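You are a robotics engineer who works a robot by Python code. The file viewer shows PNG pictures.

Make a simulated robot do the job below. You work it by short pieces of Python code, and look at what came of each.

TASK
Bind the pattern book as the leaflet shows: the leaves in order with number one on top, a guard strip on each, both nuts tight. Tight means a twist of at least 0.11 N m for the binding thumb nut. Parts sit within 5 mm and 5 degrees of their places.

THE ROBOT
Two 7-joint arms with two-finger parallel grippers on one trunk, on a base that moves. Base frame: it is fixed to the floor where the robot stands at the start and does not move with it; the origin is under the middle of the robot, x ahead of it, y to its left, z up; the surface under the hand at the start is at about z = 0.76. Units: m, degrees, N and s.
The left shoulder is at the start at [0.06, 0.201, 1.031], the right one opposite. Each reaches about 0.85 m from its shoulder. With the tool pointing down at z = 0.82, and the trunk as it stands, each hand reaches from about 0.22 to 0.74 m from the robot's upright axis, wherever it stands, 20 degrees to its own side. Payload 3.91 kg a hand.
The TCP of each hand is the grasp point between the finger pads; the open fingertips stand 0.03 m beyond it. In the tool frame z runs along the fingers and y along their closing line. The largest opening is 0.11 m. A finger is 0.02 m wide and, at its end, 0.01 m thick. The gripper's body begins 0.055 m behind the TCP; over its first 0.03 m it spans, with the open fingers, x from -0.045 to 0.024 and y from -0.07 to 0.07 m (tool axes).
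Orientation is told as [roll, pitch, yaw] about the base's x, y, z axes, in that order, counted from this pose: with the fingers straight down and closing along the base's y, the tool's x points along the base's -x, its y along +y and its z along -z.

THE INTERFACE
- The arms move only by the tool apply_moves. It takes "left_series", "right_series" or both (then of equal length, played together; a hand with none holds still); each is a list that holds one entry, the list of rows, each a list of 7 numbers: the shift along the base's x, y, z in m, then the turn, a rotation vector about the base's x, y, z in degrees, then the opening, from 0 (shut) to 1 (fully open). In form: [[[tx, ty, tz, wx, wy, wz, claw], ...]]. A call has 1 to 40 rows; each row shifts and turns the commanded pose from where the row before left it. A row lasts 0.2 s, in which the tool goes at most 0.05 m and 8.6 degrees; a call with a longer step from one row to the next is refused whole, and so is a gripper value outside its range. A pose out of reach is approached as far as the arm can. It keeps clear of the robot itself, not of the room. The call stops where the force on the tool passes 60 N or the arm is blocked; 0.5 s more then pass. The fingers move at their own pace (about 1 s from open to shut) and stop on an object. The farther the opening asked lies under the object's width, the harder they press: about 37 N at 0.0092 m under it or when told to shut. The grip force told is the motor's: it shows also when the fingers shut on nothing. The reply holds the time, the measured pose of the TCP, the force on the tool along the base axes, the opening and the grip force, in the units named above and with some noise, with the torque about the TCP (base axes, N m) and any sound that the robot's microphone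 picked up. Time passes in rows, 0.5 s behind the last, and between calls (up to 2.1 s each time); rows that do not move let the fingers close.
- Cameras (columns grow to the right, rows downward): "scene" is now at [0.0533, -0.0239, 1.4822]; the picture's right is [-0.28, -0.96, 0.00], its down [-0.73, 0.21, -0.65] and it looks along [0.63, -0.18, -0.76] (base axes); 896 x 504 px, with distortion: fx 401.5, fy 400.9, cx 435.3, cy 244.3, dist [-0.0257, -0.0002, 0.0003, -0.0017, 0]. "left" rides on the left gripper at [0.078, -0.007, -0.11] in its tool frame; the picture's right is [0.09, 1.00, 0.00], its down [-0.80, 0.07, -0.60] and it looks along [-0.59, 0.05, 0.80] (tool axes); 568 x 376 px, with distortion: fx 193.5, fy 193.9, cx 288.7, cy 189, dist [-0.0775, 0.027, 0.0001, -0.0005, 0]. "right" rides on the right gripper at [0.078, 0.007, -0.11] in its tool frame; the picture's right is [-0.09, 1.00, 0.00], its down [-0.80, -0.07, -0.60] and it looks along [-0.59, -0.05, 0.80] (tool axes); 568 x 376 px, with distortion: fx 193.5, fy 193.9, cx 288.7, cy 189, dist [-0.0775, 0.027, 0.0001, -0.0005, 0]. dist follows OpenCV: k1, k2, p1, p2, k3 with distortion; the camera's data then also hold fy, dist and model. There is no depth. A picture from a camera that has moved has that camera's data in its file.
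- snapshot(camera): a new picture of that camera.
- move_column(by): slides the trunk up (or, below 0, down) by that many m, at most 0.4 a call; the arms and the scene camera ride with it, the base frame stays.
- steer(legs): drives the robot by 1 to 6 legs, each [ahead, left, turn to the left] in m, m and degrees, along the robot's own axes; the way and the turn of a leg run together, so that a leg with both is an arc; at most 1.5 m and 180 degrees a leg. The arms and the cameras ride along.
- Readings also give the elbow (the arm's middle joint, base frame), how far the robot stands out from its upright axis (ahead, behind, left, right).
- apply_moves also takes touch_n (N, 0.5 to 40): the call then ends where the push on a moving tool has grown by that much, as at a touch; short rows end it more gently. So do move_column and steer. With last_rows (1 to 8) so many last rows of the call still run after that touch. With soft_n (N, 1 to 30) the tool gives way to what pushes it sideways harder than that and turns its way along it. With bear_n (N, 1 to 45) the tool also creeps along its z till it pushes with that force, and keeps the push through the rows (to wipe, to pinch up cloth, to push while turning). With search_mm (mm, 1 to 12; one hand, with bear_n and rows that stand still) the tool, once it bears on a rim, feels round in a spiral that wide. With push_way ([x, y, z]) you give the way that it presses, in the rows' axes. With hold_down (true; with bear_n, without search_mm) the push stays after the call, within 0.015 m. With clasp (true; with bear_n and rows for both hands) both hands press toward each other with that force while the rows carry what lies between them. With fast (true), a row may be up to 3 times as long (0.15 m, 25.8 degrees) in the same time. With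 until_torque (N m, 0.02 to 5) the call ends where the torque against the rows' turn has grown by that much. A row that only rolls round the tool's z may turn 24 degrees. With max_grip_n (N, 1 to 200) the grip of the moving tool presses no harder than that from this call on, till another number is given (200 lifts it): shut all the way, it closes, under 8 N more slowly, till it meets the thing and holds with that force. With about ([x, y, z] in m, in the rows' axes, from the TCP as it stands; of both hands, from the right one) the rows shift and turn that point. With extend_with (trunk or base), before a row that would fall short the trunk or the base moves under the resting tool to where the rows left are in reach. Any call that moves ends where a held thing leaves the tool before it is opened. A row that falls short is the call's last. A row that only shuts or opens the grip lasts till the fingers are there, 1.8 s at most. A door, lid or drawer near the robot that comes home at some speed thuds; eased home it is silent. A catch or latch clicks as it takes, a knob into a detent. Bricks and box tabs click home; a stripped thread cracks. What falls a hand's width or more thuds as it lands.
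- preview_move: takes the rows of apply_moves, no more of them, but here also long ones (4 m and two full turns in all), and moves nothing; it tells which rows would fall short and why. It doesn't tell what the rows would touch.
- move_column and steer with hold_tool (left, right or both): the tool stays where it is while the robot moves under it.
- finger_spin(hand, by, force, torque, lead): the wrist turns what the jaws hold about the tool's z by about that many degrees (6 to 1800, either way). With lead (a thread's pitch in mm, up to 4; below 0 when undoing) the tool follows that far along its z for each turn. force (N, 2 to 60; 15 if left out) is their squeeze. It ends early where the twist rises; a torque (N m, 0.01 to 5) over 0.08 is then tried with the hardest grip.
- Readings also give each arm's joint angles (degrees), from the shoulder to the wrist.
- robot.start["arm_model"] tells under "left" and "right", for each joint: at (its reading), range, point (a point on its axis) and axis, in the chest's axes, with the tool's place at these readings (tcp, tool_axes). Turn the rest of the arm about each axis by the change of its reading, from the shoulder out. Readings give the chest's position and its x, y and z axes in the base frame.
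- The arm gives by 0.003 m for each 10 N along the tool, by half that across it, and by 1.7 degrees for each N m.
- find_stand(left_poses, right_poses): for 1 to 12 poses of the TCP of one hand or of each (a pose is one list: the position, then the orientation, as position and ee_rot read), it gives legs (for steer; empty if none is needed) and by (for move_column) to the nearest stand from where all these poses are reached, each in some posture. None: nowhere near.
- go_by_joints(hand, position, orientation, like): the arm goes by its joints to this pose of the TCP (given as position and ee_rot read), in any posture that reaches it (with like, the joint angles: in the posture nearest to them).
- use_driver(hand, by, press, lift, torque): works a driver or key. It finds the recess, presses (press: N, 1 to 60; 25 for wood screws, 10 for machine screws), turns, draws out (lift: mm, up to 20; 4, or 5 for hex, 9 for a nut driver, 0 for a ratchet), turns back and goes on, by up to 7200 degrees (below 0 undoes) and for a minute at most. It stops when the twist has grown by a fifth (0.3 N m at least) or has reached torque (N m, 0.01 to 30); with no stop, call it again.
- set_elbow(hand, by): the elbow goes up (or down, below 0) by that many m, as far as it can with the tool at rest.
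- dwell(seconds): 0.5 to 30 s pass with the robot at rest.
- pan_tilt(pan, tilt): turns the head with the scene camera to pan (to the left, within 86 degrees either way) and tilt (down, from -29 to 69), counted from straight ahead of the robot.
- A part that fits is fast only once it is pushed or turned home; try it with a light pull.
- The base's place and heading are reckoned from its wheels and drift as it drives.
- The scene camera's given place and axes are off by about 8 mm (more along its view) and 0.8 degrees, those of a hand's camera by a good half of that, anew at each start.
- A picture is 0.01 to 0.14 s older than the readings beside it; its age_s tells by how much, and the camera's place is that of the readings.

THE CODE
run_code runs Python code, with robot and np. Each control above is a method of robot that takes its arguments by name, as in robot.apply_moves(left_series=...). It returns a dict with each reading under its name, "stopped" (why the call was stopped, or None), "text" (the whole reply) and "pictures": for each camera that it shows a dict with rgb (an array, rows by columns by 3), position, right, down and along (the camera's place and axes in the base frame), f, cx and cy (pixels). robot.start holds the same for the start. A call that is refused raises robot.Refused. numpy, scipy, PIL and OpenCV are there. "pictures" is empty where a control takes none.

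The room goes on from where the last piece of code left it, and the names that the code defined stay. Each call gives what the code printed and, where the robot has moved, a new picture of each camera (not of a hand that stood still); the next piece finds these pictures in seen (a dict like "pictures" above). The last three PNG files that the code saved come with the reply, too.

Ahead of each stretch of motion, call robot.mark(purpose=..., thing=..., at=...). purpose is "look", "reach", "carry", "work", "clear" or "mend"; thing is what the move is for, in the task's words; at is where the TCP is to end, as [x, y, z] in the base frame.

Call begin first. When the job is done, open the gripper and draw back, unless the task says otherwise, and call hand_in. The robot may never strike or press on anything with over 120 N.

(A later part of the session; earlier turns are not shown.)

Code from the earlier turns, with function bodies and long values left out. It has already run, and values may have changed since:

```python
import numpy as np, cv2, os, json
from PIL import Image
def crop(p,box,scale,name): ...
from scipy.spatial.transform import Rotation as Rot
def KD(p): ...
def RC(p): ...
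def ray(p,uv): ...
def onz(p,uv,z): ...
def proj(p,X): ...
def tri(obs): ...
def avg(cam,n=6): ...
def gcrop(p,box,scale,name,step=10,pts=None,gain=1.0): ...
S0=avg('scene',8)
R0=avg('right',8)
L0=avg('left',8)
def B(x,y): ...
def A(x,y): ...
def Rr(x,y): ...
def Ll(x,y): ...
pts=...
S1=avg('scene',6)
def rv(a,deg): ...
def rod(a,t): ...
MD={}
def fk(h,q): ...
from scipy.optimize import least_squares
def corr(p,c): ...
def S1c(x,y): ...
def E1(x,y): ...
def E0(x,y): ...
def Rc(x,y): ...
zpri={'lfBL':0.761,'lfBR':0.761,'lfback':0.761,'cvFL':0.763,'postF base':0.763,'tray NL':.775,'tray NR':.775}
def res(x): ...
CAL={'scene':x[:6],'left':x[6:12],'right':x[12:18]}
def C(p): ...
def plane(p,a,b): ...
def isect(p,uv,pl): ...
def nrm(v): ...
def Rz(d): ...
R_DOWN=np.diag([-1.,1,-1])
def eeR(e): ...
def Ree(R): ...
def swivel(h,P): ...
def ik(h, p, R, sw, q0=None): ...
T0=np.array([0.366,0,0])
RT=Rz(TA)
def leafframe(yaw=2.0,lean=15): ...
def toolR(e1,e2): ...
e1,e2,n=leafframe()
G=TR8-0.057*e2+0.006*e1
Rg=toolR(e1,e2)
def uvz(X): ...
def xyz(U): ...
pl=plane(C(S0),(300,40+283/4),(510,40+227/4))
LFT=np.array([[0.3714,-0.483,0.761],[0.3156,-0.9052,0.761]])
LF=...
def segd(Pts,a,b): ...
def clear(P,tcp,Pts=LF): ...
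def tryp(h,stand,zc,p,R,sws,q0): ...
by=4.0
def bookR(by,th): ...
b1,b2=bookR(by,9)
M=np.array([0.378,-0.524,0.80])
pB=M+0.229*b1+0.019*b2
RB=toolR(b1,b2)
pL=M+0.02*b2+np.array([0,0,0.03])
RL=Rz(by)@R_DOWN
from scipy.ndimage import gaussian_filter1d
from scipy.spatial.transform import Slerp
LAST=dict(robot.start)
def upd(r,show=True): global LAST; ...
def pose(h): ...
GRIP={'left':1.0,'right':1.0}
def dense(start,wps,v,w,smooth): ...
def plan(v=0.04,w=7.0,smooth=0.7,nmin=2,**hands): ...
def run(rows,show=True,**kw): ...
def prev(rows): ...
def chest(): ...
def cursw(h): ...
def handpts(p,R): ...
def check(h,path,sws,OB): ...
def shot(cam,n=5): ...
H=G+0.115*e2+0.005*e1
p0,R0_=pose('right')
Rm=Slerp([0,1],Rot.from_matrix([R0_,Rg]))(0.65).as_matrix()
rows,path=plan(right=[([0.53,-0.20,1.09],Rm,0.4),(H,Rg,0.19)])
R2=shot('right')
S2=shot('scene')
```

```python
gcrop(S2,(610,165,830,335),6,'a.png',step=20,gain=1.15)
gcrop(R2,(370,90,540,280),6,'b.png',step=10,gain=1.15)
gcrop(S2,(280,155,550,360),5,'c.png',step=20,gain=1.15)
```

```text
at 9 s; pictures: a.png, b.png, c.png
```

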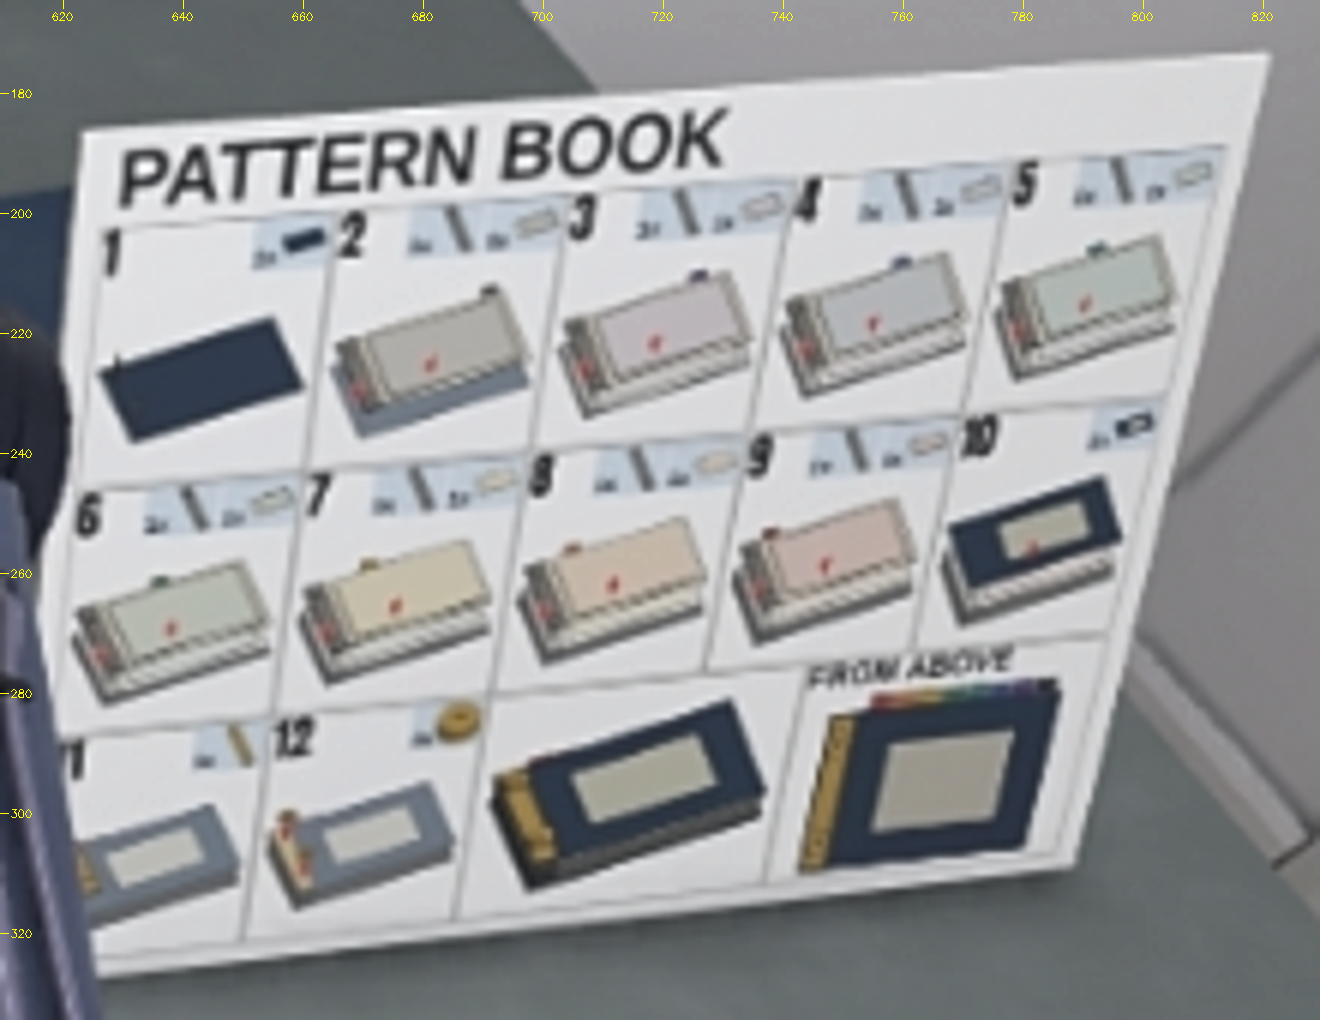

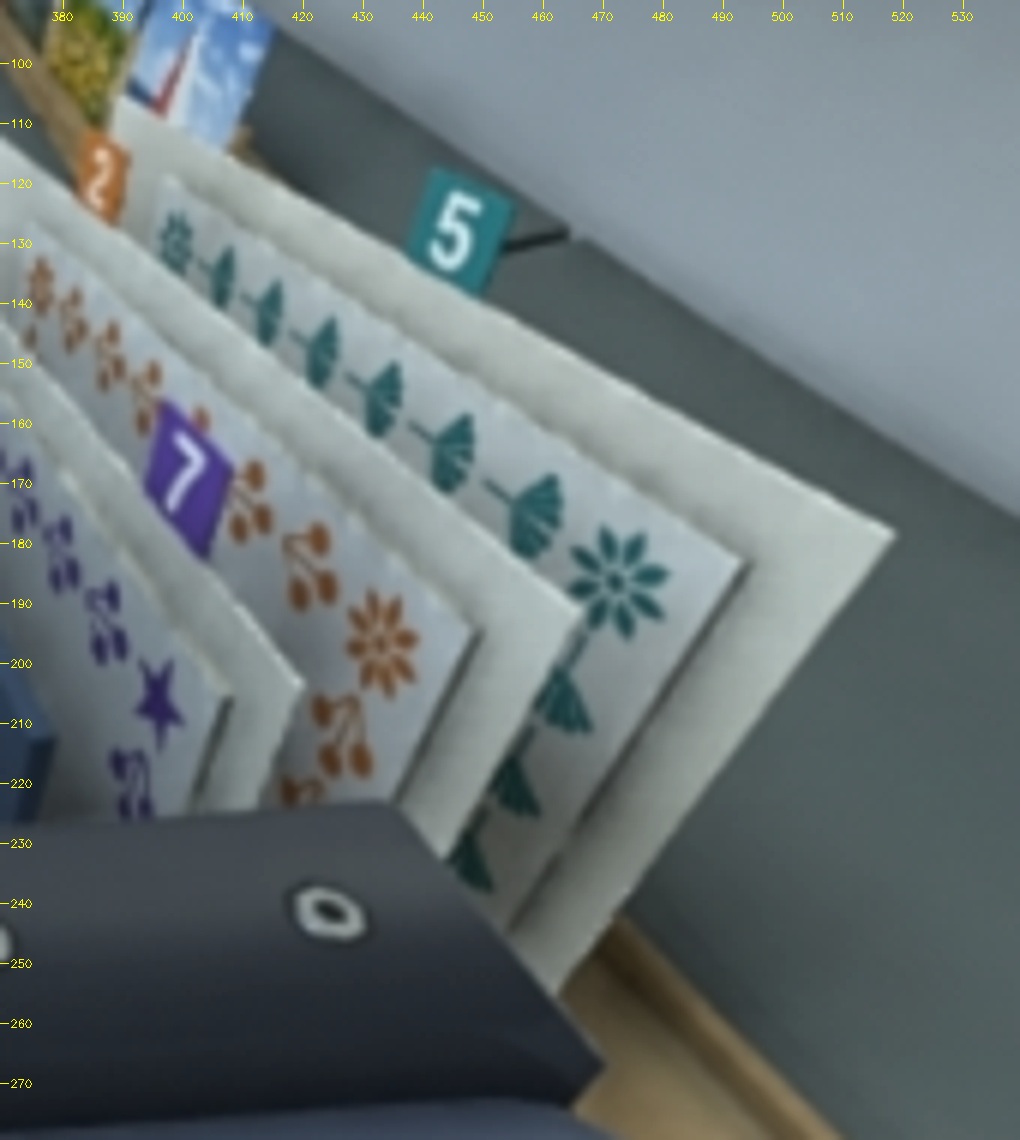

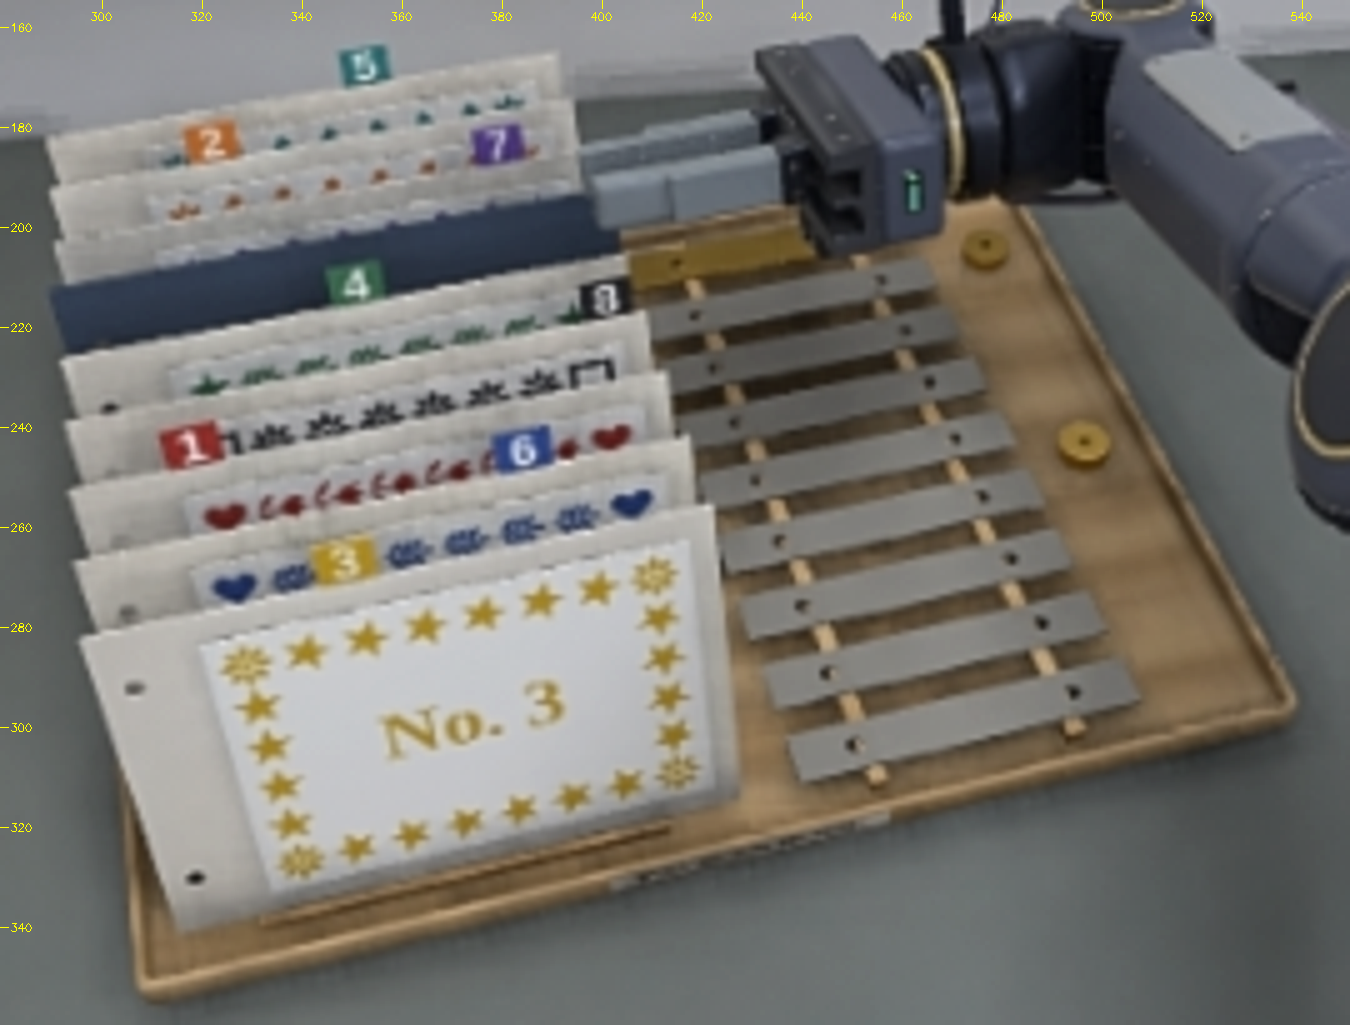

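```python
def U(box,sc): return lambda x,y:(box[0]+x/sc-.5,box[1]+y/sc-.5)
a=U((140,0),4);b=U((370,90),6);c=U((280,155),5);d=U((610,165),6)
names=['l3','l6','l1','l8','l4','cv','l7','l2','l5']
TL_R2=[a(408,627),a(472,603),a(540,577),a(610,555),a(684,529),a(755,492),a(838,477),a(917,449),a(1000,424)]
TL_S2=[c(80,638),c(74,563),c(68,492),c(66,423),c(61,360),c(50,287),c(54,243),c(50,188),c(46,138)]
TR_S2={'l3':c(714,505),'l6':c(689,436),'l1':c(667,372),'l8':c(646,311),'l4':c(627,254),'l2':c(573,98),'l5':c(558,53)}
TR_R2={'cv':a(946,852),'l7':b(305,684),'l2':b(585,612),'l5':b(898,534)}
TR_S0={'cv':B(565,190),'l7':B(542,155),'l2':B(526,112)}
for i,k in enumerate(names):
    pts.setdefault(k+' TL',[]).extend([(R2,TL_R2[i]),(S2,TL_S2[i])])
    o=pts.setdefault(k+' TR',[])
    if k in TR_S2:o.append((S2,TR_S2[k]))
    if k in TR_R2:o.append((R2,TR_R2[k]))
    if k in('l7','l2'):o.append((S0,TR_S0[k]))
pts['l3 h top'].append((S2,c(135,688)));pts['l3 h bot'].append((S2,c(195,877)));pts['l3 BL'].append((S2,c(181,932)));pts['l3 BR'].append((S2,c(741,795)))
pts['tab5']=[(S2,c(365,66)),(S0,B(335,83)),(R2,b(454,230))]
pts['tab7']=[(S2,c(498,144)),(S0,B(458,154)),(R2,b(187,478))]
pts['tab2'].append((R2,b(100,178)));pts['tab2'].append((S2,c(212,142)))
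pts['tab6'].append((R2,a(395,812)));pts['tab6'].append((S2,c(523,451)))
pts['tab3'].append((R2,a(353,714)));pts['tab3'].append((S2,c(343,560)))
pts['s1 hL'].append((S2,c(855,745)));pts['s1 hR'].append((S2,c(1074,692)));pts['s2 hL'].append((S2,c(828,673)));pts['s2 hR'].append((S2,c(1042,622)))
pts['nut'].append((S2,c(1085,441)));pts['nut2'].append((S2,c(986,245)));zpri['nut2']=0.777
pts['lfBR'].append((S2,d(1076,866)))
keys=list(pts)
x0=np.r_[CAL['scene'],CAL['left'],CAL['right'],0,np.concatenate([tri([(C(p),uv) for p,uv in pts[k]])[0] for k in keys])]
sol=least_squares(res,x0,loss='soft_l1',x_scale=0.003,max_nfev=40);x=sol.x
print(sol.cost,x[:18].reshape(3,6),x[18])
CAL={'scene':x[:6],'left':x[6:12],'right':x[12:18]}
XW={k:x[19+3*i:22+3*i] for i,k in enumerate(keys)}
for k in sorted(keys): print(k,XW[k],np.round([proj(C(p),XW[k])-uv for p,uv in pts[k]],1).tolist())
p,R=pose('right');op=LAST['right_opening']
ft=np.array([[sx*.01,sy*(op/2+t),.03] for sx in(1,-1) for sy in(1,-1) for t in(0,.01)])
gcrop(R2,(240,130,360,240),10,'a.png',pts=proj(C(R2),p+ft@R.T))
```

```text
27.81493783438591 [[ 0.0002 -0.0032 -0.0193  0.0004  0.0072  0.0136]
 [-0.0019 -0.0034 -0.0024  0.0002  0.0033  0.0108]
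 [-0.0033 -0.0034  0.0018 -0.0099  0.0033 -0.0006]] -0.0026302124198698765
cv TL [0.7086 0.1241 0.9223] [[0.1, -0.4], [0.2, 0.5]]
cv TR [ 0.7164 -0.1164  0.9215] [[-0.1, 0.2], [-0.0, 0.5], [-0.0, 0.1]]
cvFL [ 0.7444 -0.5591  0.7602] [[0.3, -0.1], [0.0, 0.2], [-0.0, 0.5]]
l1 TL [0.5986 0.1203 0.9165] [[-0.1, 0.3], [-0.2, -0.2]]
l1 TR [ 0.6062 -0.1161  0.9158] [[0.0, -0.2], [0.0, -0.2], [-0.1, -0.0]]
l2 TL [0.7819 0.1253 0.9167] [[-0.0, 0.0], [-0.0, -0.0]]
l2 TR [ 0.7908 -0.1109  0.9149] [[0.0, 0.1], [-0.0, 0.0], [-0.1, -0.2]]
l3 BL [0.4869 0.1155 0.7685] [[-0.3, -0.2], [-0.2, -0.5], [-0.3, -0.2], [-0.4, -0.2]]
l3 BR [ 0.4962 -0.119   0.7653] [[0.3, -0.3], [0.0, 0.1], [0.0, -0.1], [-0.2, 0.3]]
l3 TL [0.5258 0.1172 0.9161] [[0.1, 0.1], [-0.0, 0.0], [0.0, -0.0], [0.1, -0.2], [-0.1, 0.1]]
l3 TR [ 0.5345 -0.1192  0.9144] [[0.0, -0.3], [0.0, -0.6], [-0.1, -0.3]]
l3 h bot [0.4947 0.1032 0.7927] [[0.2, 0.0], [0.0, 0.2], [0.1, 0.2], [-0.1, 0.3], [0.3, 0.1]]
l3 h top [0.5196 0.1042 0.8891] [[0.1, -0.1], [0.2, -0.0], [0.1, 0.2], [0.2, -0.0], [-0.1, 0.0]]
l4 TL [0.6722 0.122  0.9161] [[-0.0, 0.1], [-0.0, -0.1]]
l4 TR [ 0.6793 -0.1146  0.9157] [[-0.1, 0.1], [0.0, 0.0], [0.1, -0.0]]
l5 TL [0.8191 0.1271 0.9155] [[0.0, -0.1], [0.0, 0.1]]
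l5 TR [ 0.8266 -0.1103  0.9157] [[-0.0, 0.2], [0.1, 0.2], [0.1, -0.2], [-0.0, 0.0]]
l6 TL [0.5619 0.1185 0.9162] [[-0.0, 0.0], [-0.0, -0.0]]
l6 TR [ 0.5702 -0.1177  0.9152] [[-0.1, 0.1], [-0.0, 0.0], [0.1, -0.0]]
l7 TL [0.7456 0.1241 0.916 ] [[-0.0, 0.1], [-0.0, -0.1]]
l7 TR [ 0.754  -0.1121  0.9151] [[-0.0, 0.0], [-0.0, -0.1]]
l8 TL [0.6352 0.1203 0.9163] [[0.0, -0.0], [0.0, 0.0]]
l8 TR [ 0.6422 -0.1156  0.9159] [[-0.2, -0.1], [0.0, 0.0], [0.3, 0.2]]
lfBL [ 0.3701 -0.4821  0.7596] [[-1.3, 0.3], [-0.3, 0.1], [0.2, -0.2]]
lfBR [ 0.3143 -0.9039  0.7582] [[0.2, -0.2], [0.0, -0.1], [-0.2, 0.1]]
lfback [ 0.5615 -0.5065  0.7589] [[0.0, 0.1], [-0.2, 0.3], [0.0, 0.3]]
nut [ 0.646  -0.3278  0.7747] [[0.3, 0.2], [-0.0, 0.1], [-0.3, -0.1], [-0.0, 0.1]]
nut2 [ 0.7929 -0.3256  0.7741] [[0.5, -0.1], [-0.5, 0.2], [0.2, 0.2]]
postF base [ 0.7152 -0.5746  0.7607] [[0.0, -0.6], [-0.2, -0.9], [-0.2, 0.2]]
postF top [ 0.7126 -0.5725  0.8025] [[0.0, -0.0], [0.0, -0.3], [-0.1, -0.2]]
s1 hL [ 0.5038 -0.1716  0.7744] [[-0.1, 0.2], [-0.1, -0.0], [-0.1, 0.1], [-0.0, -0.0]]
s1 hR [ 0.5075 -0.2727  0.7739] [[0.0, 0.2], [0.0, 0.1], [-0.0, -0.1]]
s2 hL [ 0.5432 -0.1699  0.7745] [[0.2, 0.2], [0.0, 0.1], [-0.1, -0.1]]
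s2 hR [ 0.5464 -0.2715  0.7738] [[0.0, 0.1], [-0.0, 0.2], [0.1, 0.2], [0.1, 0.3]]
tab1 [0.6019 0.0711 0.9256] [[-0.0, -0.1], [0.0, -0.1]]
tab2 [0.7865 0.0529 0.9246] [[0.1, 0.0], [-0.0, 0.1], [0.0, -0.0], [-0.1, 0.1]]
tab3 [0.5311 0.0204 0.9257] [[-0.5, 0.0], [-0.2, -0.1], [-0.1, 0.1], [0.1, -0.0], [0.1, 0.0]]
tab4 [ 0.6764 -0.0009  0.9268] [[0.6, -0.5], [0.2, -0.1], [0.3, -0.2]]
tab5 [ 0.8257 -0.0194  0.9248] [[-0.1, -0.1], [0.2, 0.1], [0.0, -0.0]]
tab6 [ 0.57   -0.0525  0.9247] [[0.2, 0.1], [0.1, -0.0], [-0.0, -0.3], [0.0, -0.2], [0.1, -0.2]]
tab7 [ 0.755  -0.071   0.9239] [[-0.0, 0.1], [0.0, -0.1], [0.0, -0.0]]
tray NL [0.4625 0.1296 0.7717] [[-0.2, 0.1], [-0.2, 0.2], [-0.0, -0.1]]
tray NR [ 0.4788 -0.3637  0.7711] [[-0.3, -0.1], [0.5, -0.0], [0.7, -0.5]]
at 9 s; pictures: a.png
```

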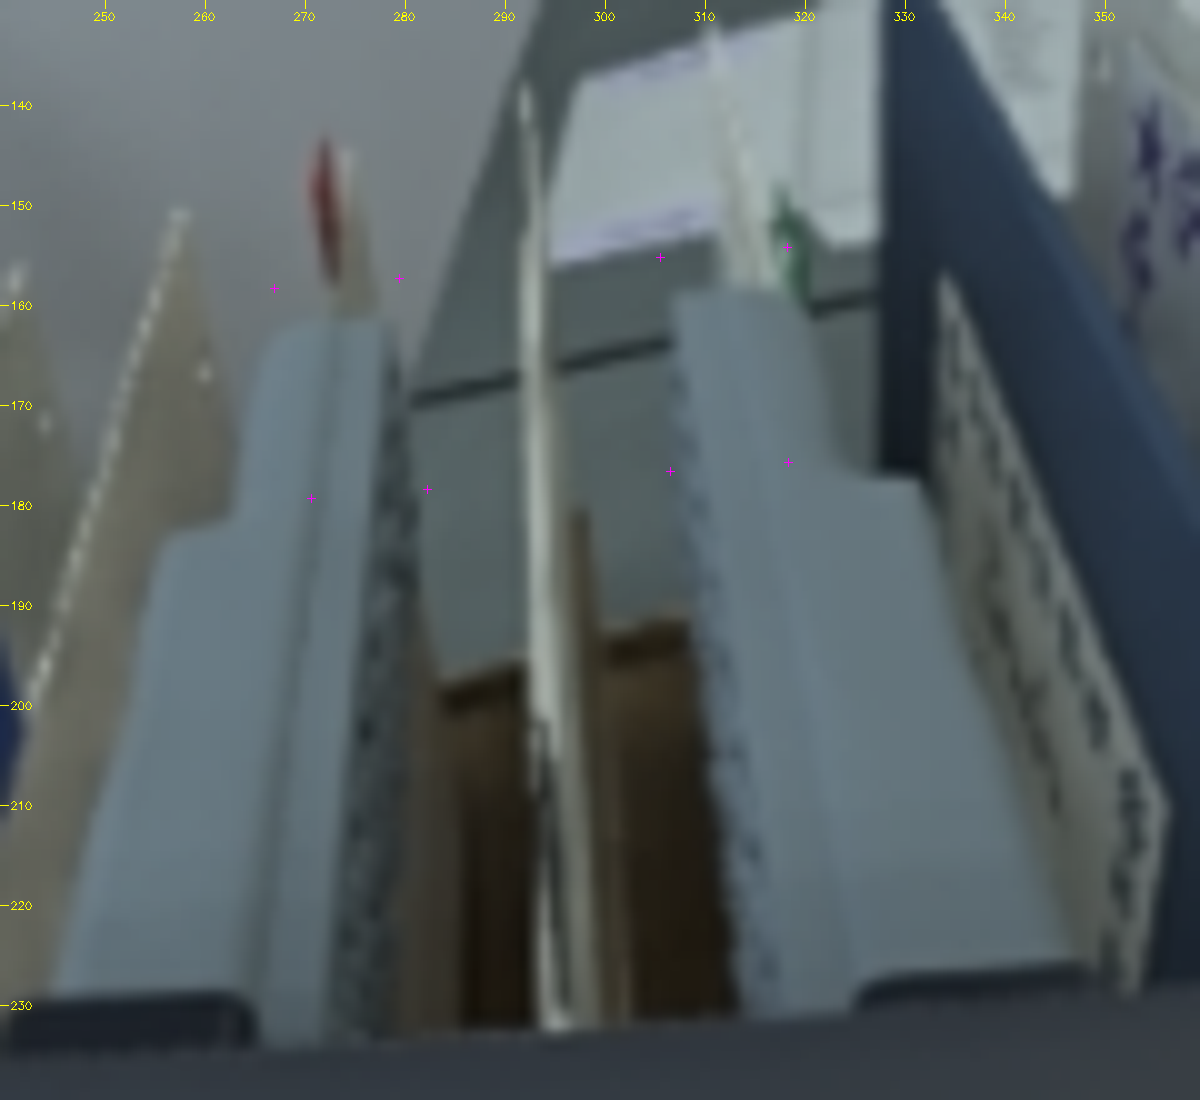

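```python
e1,e2,n=leafframe(1.9,14.6);Rg=toolR(e1,e2)
TR8=np.array([0.6430,-0.1152,0.9156]);G=TR8-0.057*e2+0.006*e1+0.0008*n
p,R=pose('right');print((TR8-p)@R,(XW['l8 TL']-p)@R,G)
rows,path=plan(v=0.03,right=[(G+0.07*e2,Rg,0.18),(G,Rg,0.17)])
r=run(rows);print(cursw('right'))
R3=shot('right')
gcrop(R3,(200,0,400,250),4.5,'a.png',step=20,pts=proj(C(R3),[XW[k+' '+c_] for k in names for c_ in('TL','TR')]))
```

```text
[-0.0613 -0.0033  0.0122] [-0.0595 -0.004   0.2479] [ 0.6281 -0.1217  0.8606]
t 10.7 stopped: None base [-0.0004, 0.0014, -0.1] chest z 1.0307
  l [0.4345, 0.2977, 1.0395] [0.0, 0.1, 0.0] F [-0.2, 0.0, -0.8] T [0.02, 0.02, -0.05] op 0.11 0.0 q [-2.7, 12.8, -6.2, 95.1, -19.7, 71.9, 2.8] elb [0.1349, 0.3133, 1.3417]
  r [0.6282, -0.1221, 0.86] [-91.8, 75.2, -179.8] F [0.7, 0.1, -0.2] T [0.0, -0.01, 0.04] op 0.0187 0.0 q [19.8, 82.3, 8.2, 39.7, 55.6, 92.5, 70.5] elb [0.3742, -0.3245, 1.0357]
  >> right joints allow a turn about the tool's z of: [100.0, -250.0]
28.235184765786297
at 11 s; pictures: scene, right, a.png
```

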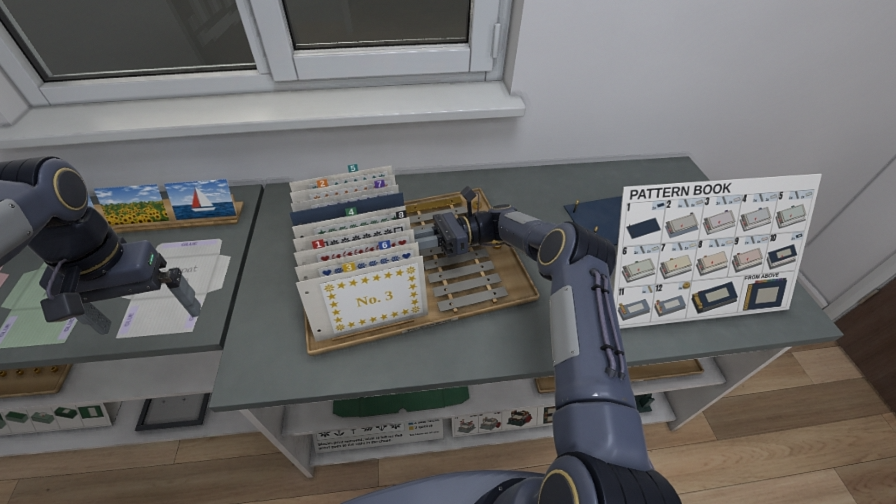

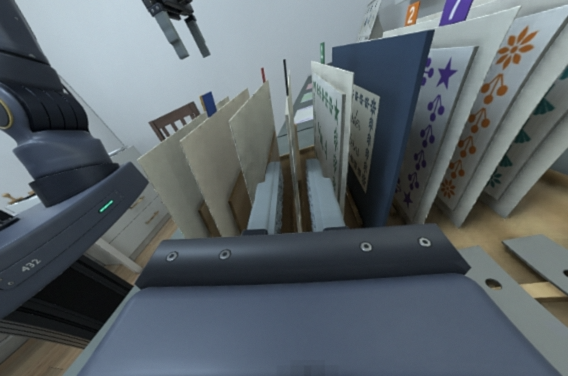

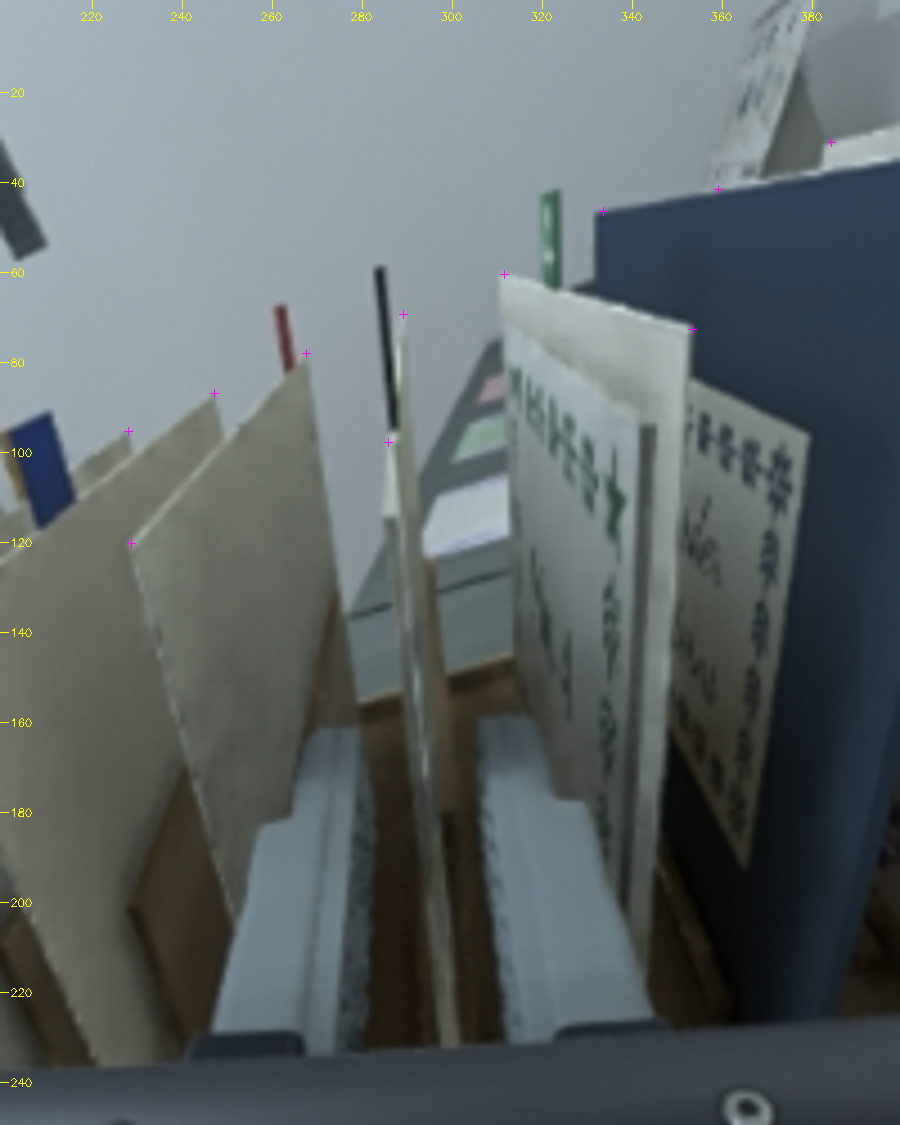

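```python
# leaflet as a rectangle
def lres(z):
    bl=XW['lfBL'];br=XW['lfBR'];w=nrm(br-bl);f=nrm(np.cross([0,0,1],w));t=z[0]*f+z[1]*np.array([0,0,1.])
    return np.r_[proj(C(S2),bl+t)-d(82,131),proj(C(S2),br+t)-d(1270,53),proj(C(R0),bl+t+w*z[2])-Rc(300,770)]
z=least_squares(lres,[.14,.27,.2]);print(z.x,z.fun)
robot.mark(purpose='reach',thing='leaf 8',at=list(map(float,G-0.004*e1)))
rows={'right':[[*map(float,-0.004*e1),0,0,0,0.12],[0,0,0,0,0,0,0.0]]}
r=run(rows)
p,R=pose('right')
robot.mark(purpose='carry',thing='leaf 8',at=list(map(float,p+0.19*e2)))
rows,path=plan(v=0.03,right=[(p+0.19*e2,R,0.0)])
r=run(rows)
```

```text
[0.1524 0.2636 0.2509] [-0.3358 -1.2184  0.4036 -1.2848  0.0394 -1.8423]
t 11.4 stopped: None base [-0.0004, 0.0014, -0.1] chest z 1.0307
  l [0.4346, 0.2978, 1.0394] [0.0, 0.1, 0.0] F [0.0, 0.7, -0.8] T [-0.01, -0.03, 0.01] op 0.11 0.0 q [-2.7, 12.9, -6.2, 95.1, -19.7, 71.9, 2.8] elb [0.1349, 0.3133, 1.3417]
  r [0.6254, -0.1179, 0.8601] [-91.5, 75.2, -179.5] F [0.8, -0.2, -0.8] T [0.0, -0.02, -0.06] op 0.0023 37.4 q [19.6, 82.0, 8.2, 40.6, 55.7, 91.8, 70.2] elb [0.3754, -0.3206, 1.0366]
  >> right joints allow a turn about the tool's z of: [100.0, -250.0]
t 13.6 stopped: None base [-0.0004, 0.0014, -0.1] chest z 1.0307
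  l [0.4346, 0.2978, 1.0394] [0.0, 0.1, 0.0] F [0.3, 0.2, 0.0] T [-0.01, 0.03, -0.02] op 0.11 0.1 q [-2.7, 12.8, -6.2, 95.1, -19.7, 71.9, 2.8] elb [0.1349, 0.3133, 1.3417]
  r [0.6762, -0.1156, 1.0434] [-91.3, 75.1, -179.4] F [-0.2, -0.3, -0.6] T [-0.02, 0.01, -0.02] op 0.0023 36.8 q [12.5, 72.4, 11.6, 27.0, 57.8, 95.6, 93.9] elb [0.3762, -0.3018, 1.103]
  >> right joints allow a turn about the tool's z of: [80.0, -270.0]
at 14 s; pictures: scene, right
```

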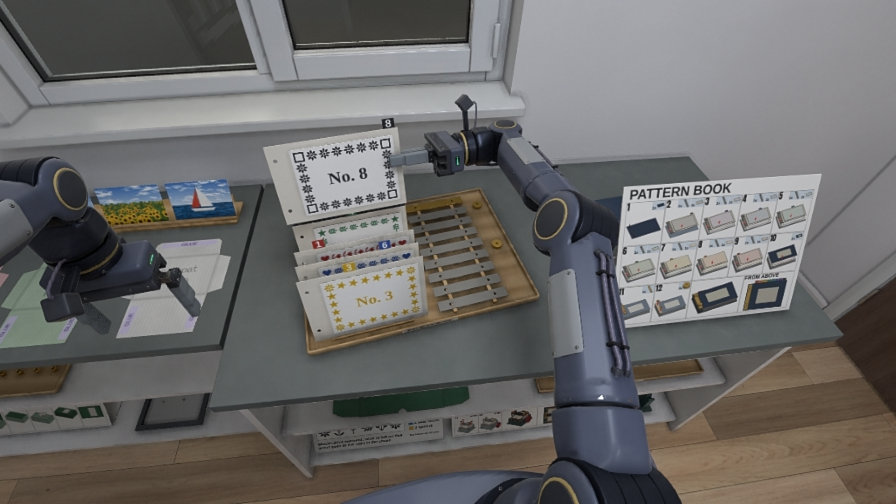

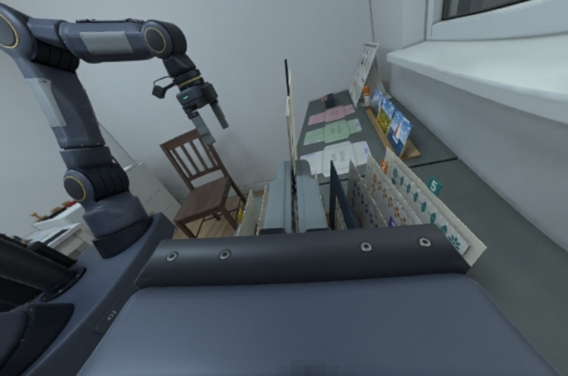

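```python
def fresh():
    r=robot.snapshot(camera='scene')
    if 'left_position' in r: upd(r,False)
    return r
r=fresh();print(list(r.keys()))
S3=shot('scene');PG3=pose('right')
LF=np.array([[0.072+(0.225-0.072)*t,v,0.76+0.272*t] for t in np.linspace(0,1,20) for v in np.linspace(-0.475,-0.905,30)])
b1,b2=bookR(6,9);RBk=toolR(b1,b2)
pT=np.array([0.57,-0.03,1.18]);pLT=np.array([0.56,0.36,1.12]);RLT=Rz(6)@R_DOWN
p,R=pose('right')
rows,path=plan(right=[(p+0.03*e2-np.array([0.01,0,0]),R,0.0),(pT,RBk,0.0)],left=[(pLT,RLT,1.0)])
check('right',path,(28,45),xyz(LF));prev(rows)
robot.mark(purpose='carry',thing='leaf 8',at=list(map(float,pT)))
r=run(rows);print(cursw('left'),cursw('right'))
```

```text
['stopped', 'text', 'taken', 'pictures']
  right sw 28 clear [0.204 0.184 0.146 0.172 0.271] err 0.0 qmin [ 1. 42.  9. 27. 55. 83. 94.] qmax [ 12.  73.  10.  61.  61.  96. 171.]
  right sw 45 clear [0.188 0.168 0.137 0.172 0.271] err 0.07 qmin [ 3. 43. 14. 27. 40. 77. 96.] qmax [ 16.  74.  32.  61.  53.  93. 172.]
preview: every row is in reach
t 17.6 stopped: None base [-0.0004, 0.0014, -0.1] chest z 1.0312
  l [0.5583, 0.3583, 1.121] [-0.2, -0.2, 5.8] F [0.4, 0.9, 1.1] T [-0.01, 0.0, -0.02] op 0.11 0.1 q [1.9, 33.8, -7.4, 47.0, -15.7, 95.9, -4.2] elb [0.2481, 0.3059, 1.2939]
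  r [0.5711, -0.0303, 1.18] [-81.1, 0.5, -173.6] F [-0.4, 1.0, -0.6] T [-0.05, 0.0, 0.01] op 0.0023 37.0 q [-2.5, 42.0, 2.1, 60.9, 59.8, 86.1, 169.3] elb [0.2854, -0.2767, 1.273]
  >> left joints allow a turn about the tool's z of: [180.0, -190.0]
  >> right joints allow a turn about the tool's z of: [0.0, -360.0]
18.245396720541095 22.68490240468932
at 18 s; pictures: scene, right, left
```

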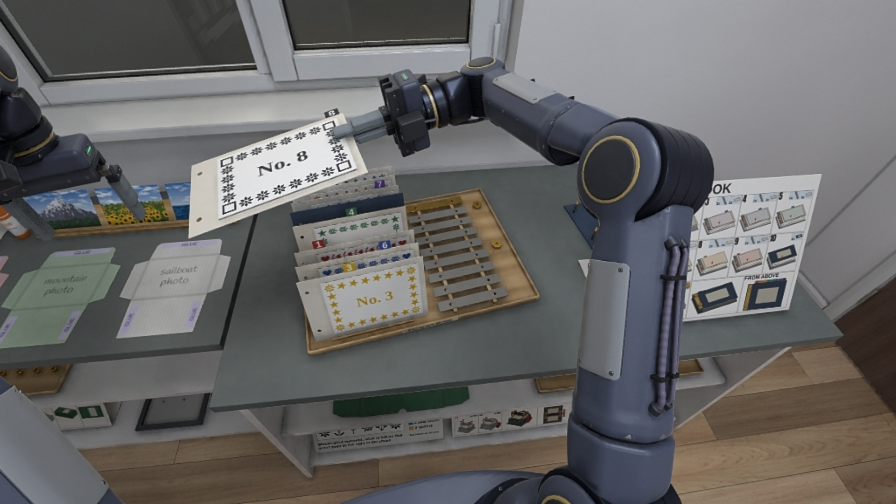

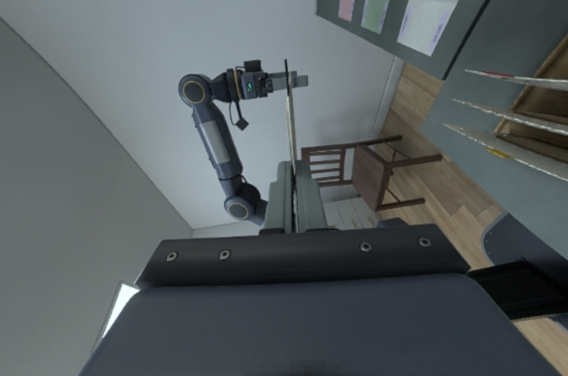

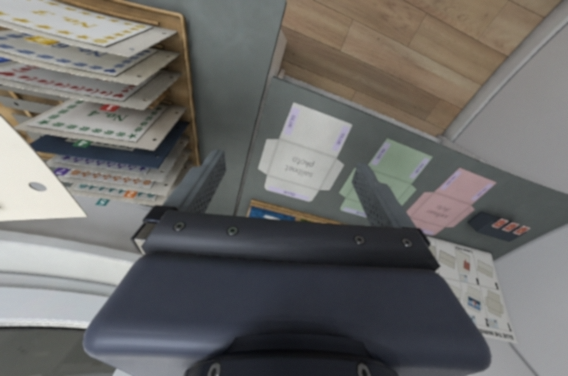

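```python
ps=[robot.snapshot(camera='right')['pictures']['right'] for i in range(6)]
print(np.array([np.r_[q['position'],q['along']] for q in ps]))
S4=shot('scene',8);L4=shot('left',8);R4=shot('right',8)
# nominal mounts
MOUNT={}
for h,lst in(('right',[(R0,robot.start),(R4,LAST)]),('left',[(L0,robot.start),(L4,LAST)])):
    for pic,rd in lst:
        p=np.array(rd[h+'_position']);R=eeR(rd[h+'_ee_rot']);print(h,(pic['position']-p)@R,(RC(pic)@R).round(4).tolist())
gcrop(S4,(175,95,385,245),6,'a.png',step=10)
gcrop(L4,(0,110,110,235),8,'b.png',step=10)
gcrop(R4,(250,45,340,240),6,'c.png',step=10)
```

```text
[[ 0.6602 -0.1313  1.1915 -0.6774  0.7316 -0.0766]
 [ 0.6602 -0.1313  1.1915 -0.6774  0.7316 -0.0766]
 [ 0.6602 -0.1313  1.1915 -0.6774  0.7316 -0.0766]
 [ 0.6602 -0.1313  1.1915 -0.6774  0.7316 -0.0766]
 [ 0.6602 -0.1313  1.1915 -0.6774  0.7316 -0.0766]
 [ 0.6602 -0.1313  1.1915 -0.6774  0.7316 -0.0766]]
right [ 0.0766  0.0055 -0.1097] [[-0.0877, 0.9961, -0.0009], [-0.8006, -0.071, -0.595], [-0.5927, -0.0515, 0.8038]]
right [ 0.0774  0.0064 -0.1106] [[-0.0891, 0.996, 0.0007], [-0.8008, -0.0712, -0.5947], [-0.5922, -0.0536, 0.804]]
left [ 0.0786 -0.0075 -0.1116] [[0.089, 0.996, 0.0006], [-0.8001, 0.0718, -0.5956], [-0.5933, 0.0525, 0.8033]]
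left [ 0.0783 -0.0081 -0.1098] [[0.0905, 0.9959, 0.0001], [-0.8002, 0.0728, -0.5953], [-0.5928, 0.0538, 0.8035]]
at 18 s; pictures: a.png, b.png, c.png
```

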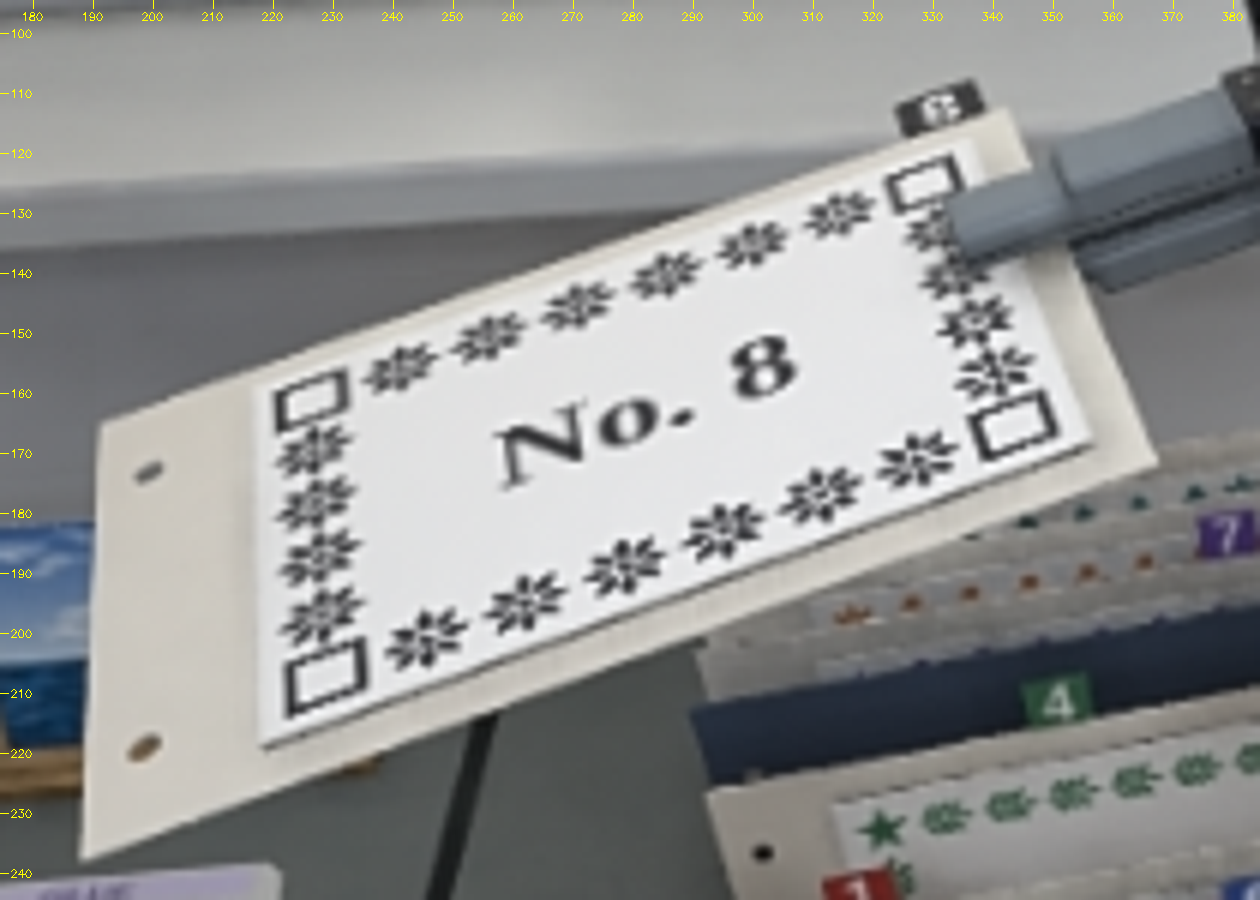

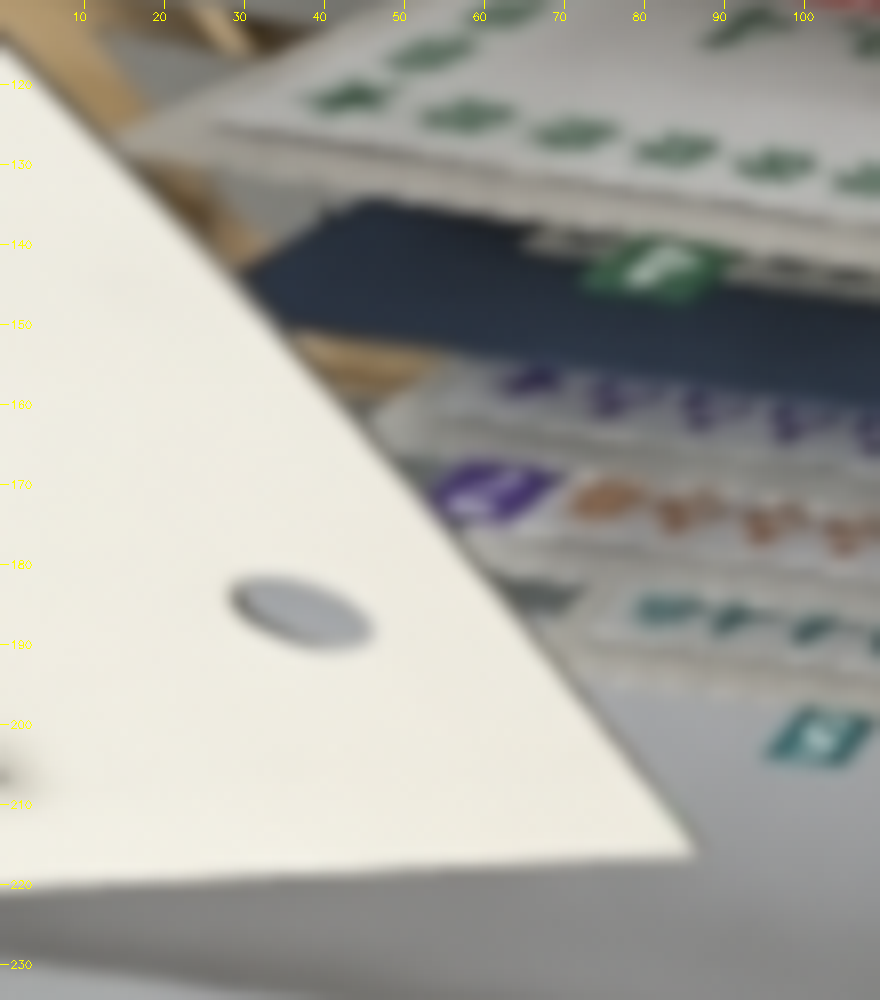

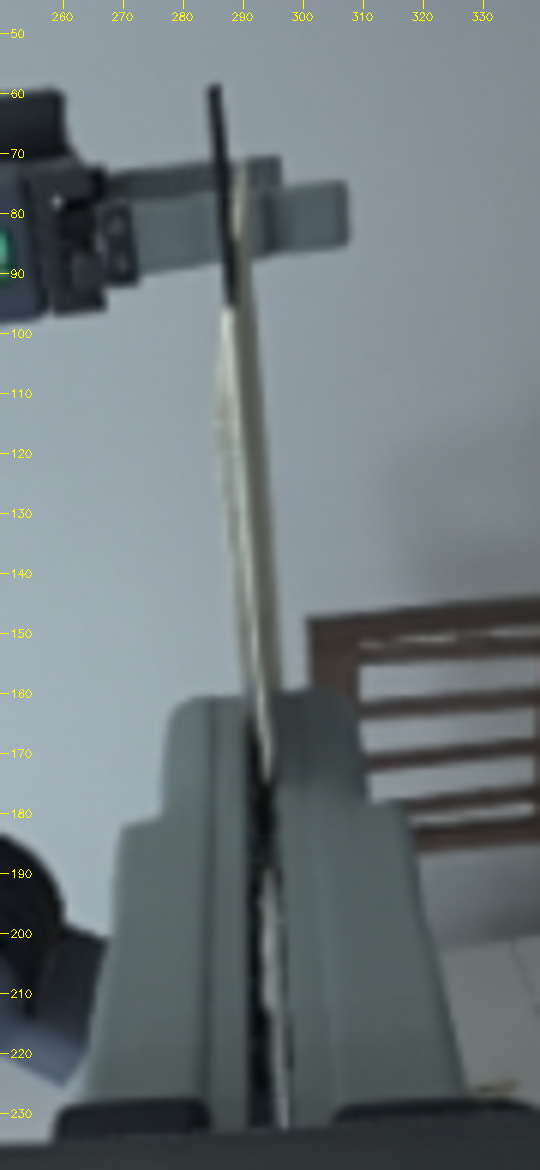

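```python
MC={'right':np.array([0.078,0.007,-0.11]),'left':np.array([0.078,-0.007,-0.11])}
def _on(M):
    U_,_,Vt=np.linalg.svd(np.array(M));return U_@Vt
MR={'right':_on([[-0.0884,0.996,0],[-0.8007,-0.0711,-0.5949],[-0.5925,-0.0526,0.8039]]),'left':_on([[0.0884,0.996,0],[-0.8007,0.0711,-0.5949],[-0.5925,0.0526,0.8039]])}
def toolpose(pic):
    h=pic['cam'];R=RC(pic).T@MR[h];return np.array(pic['position'])-R@MC[h],R
p,R=toolpose(R4);print(p,pose('right')[0],Ree(R))
plL=(R[:,1],R[:,1]@p)
a=U((175,95),6);b=U((0,110),8)
for k,uv in dict(TL=a(101,423),BL=a(80,861),BR=a(1159,463),TR=a(1008,107),hT=a(149,472),hB=a(145,748)).items(): print(k,(isect(C(S4),uv,plL)-p)@R)
for k,uv in dict(TL=b(700,857),h=b(302,613),h1=b(227,595),h2=b(376,633),h3=b(290,577),h4=b(310,650)).items(): print('L',k,(isect(C(L4),uv,plL)-p)@R)
for o in([(C(S4),a(101,423)),(C(L4),b(700,857)),(C(R4),U((250,45),6)(240,158))],[(C(S4),a(149,472)),(C(L4),b(302,613))]):
    X,e=tri(o);print((X-p)@R,e)
from scipy.ndimage import map_coordinates
def ortho(pic,O,ex,ey,xr,yr,res_=0.0002):
    xs=np.arange(xr[0],xr[1],res_);ys=np.arange(yr[0],yr[1],res_)
    Xg=O+xs[None,:,None]*ex+ys[:,None,None]*ey
    uv=proj(pic,Xg.reshape(-1,3)).reshape(len(ys),len(xs),2).astype(np.float32)
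    return cv2.remap(pic['rgb'],uv[...,0],uv[...,1],cv2.INTER_CUBIC)
hc=isect(C(L4),b(302,613),plL)
im=ortho(C(L4),hc,R[:,0],R[:,2],(-.01,.01),(-.01,.01),0.00004);Image.fromarray(im).save('a.png')
```

```text
[ 0.5706 -0.0309  1.1808] [ 0.5711 -0.0303  1.18  ] [ -81.1416    0.4651 -173.6223]
TL [ 0.0483 -0.      0.2383]
BL [-0.1057 -0.      0.238 ]
BR [-0.1017 -0.      0.005 ]
TR [ 0.0525 -0.      0.0057]
hT [ 0.021  -0.      0.2259]
hB [-0.0779 -0.      0.225 ]
L TL [0.0503 0.     0.2506]
L h [ 0.0243 -0.      0.2385]
L h1 [0.0227 0.     0.2354]
L h2 [ 0.0262 -0.      0.2416]
L h3 [ 0.0211 -0.      0.2397]
L h4 [ 0.0277 -0.      0.2369]
[0.0562 0.0043 0.2428] [array([-1.0791,  0.1701]), array([-3.6113,  1.9999]), array([ 1.3555, -0.136 ])]
[0.0298 0.0064 0.2298] [array([0.0878, 0.6246]), array([-1.0146,  1.3078])]
at 18 s; pictures: a.png
```

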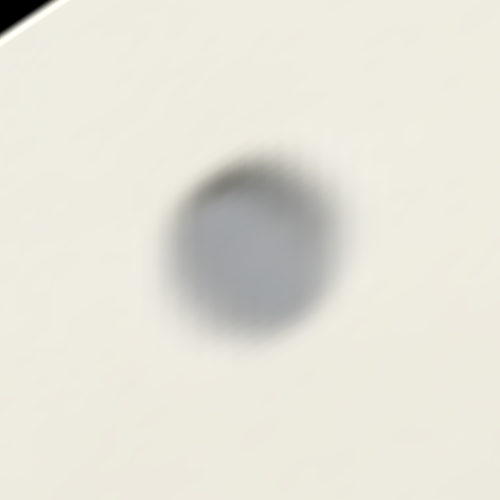

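```python
robot.mark(purpose='carry',thing='leaf 8',at=[0.57,-0.81,1.18])
r=upd(robot.steer(legs=[[0.0,-0.775,0]]))
S5=shot('scene');L5=shot('left');R5=shot('right')
```

```text
t 21.9 stopped: None base [0.0011, -0.7833, -0.0] chest z 1.0308
  l [0.5599, -0.4249, 1.1216] [-0.1, -0.1, 5.8] F [0.0, -0.7, -0.8] T [0.03, 0.01, 0.0] op 0.11 0.1 q [1.9, 33.8, -7.4, 47.0, -15.7, 95.9, -4.2] elb [0.2479, -0.4798, 1.2927]
  r [0.5706, -0.8117, 1.1788] [-81.0, 0.5, -173.6] F [-0.3, 0.9, -0.6] T [-0.07, -0.02, 0.0] op 0.0023 37.3 q [-2.5, 42.1, 2.1, 60.9, 59.8, 86.1, 169.3] elb [0.2886, -1.0589, 1.2701]
at 22 s; pictures: scene, right, left
```

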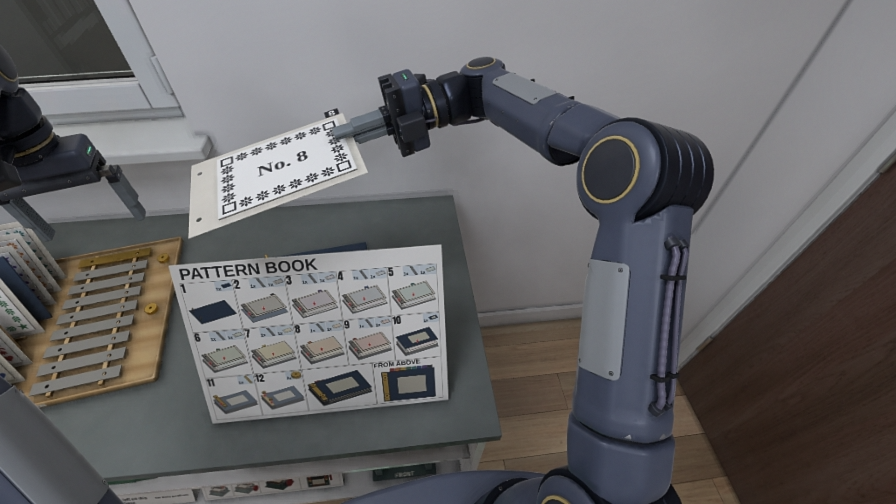

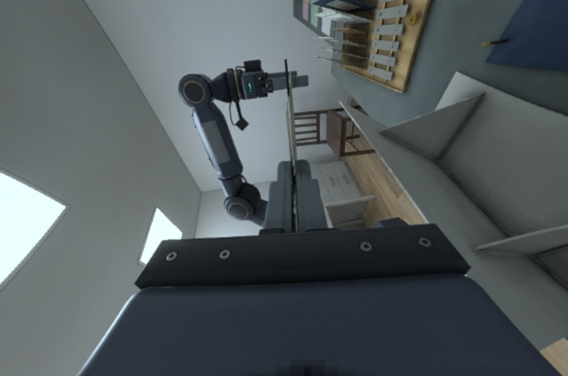

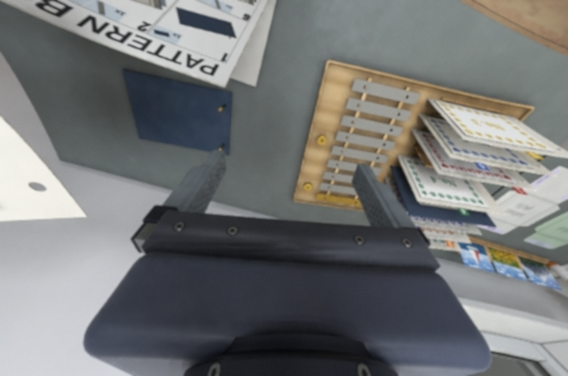

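```python
gcrop(L5,(110,40,290,170),7,'a.png',step=10,gain=1.2)
gcrop(L5,(280,50,550,220),5,'b.png',step=10)
gcrop(S5,(10,220,520,490),2.8,'c.png',step=20,gain=1.1)
```

```text
at 22 s; pictures: a.png, b.png, c.png
```

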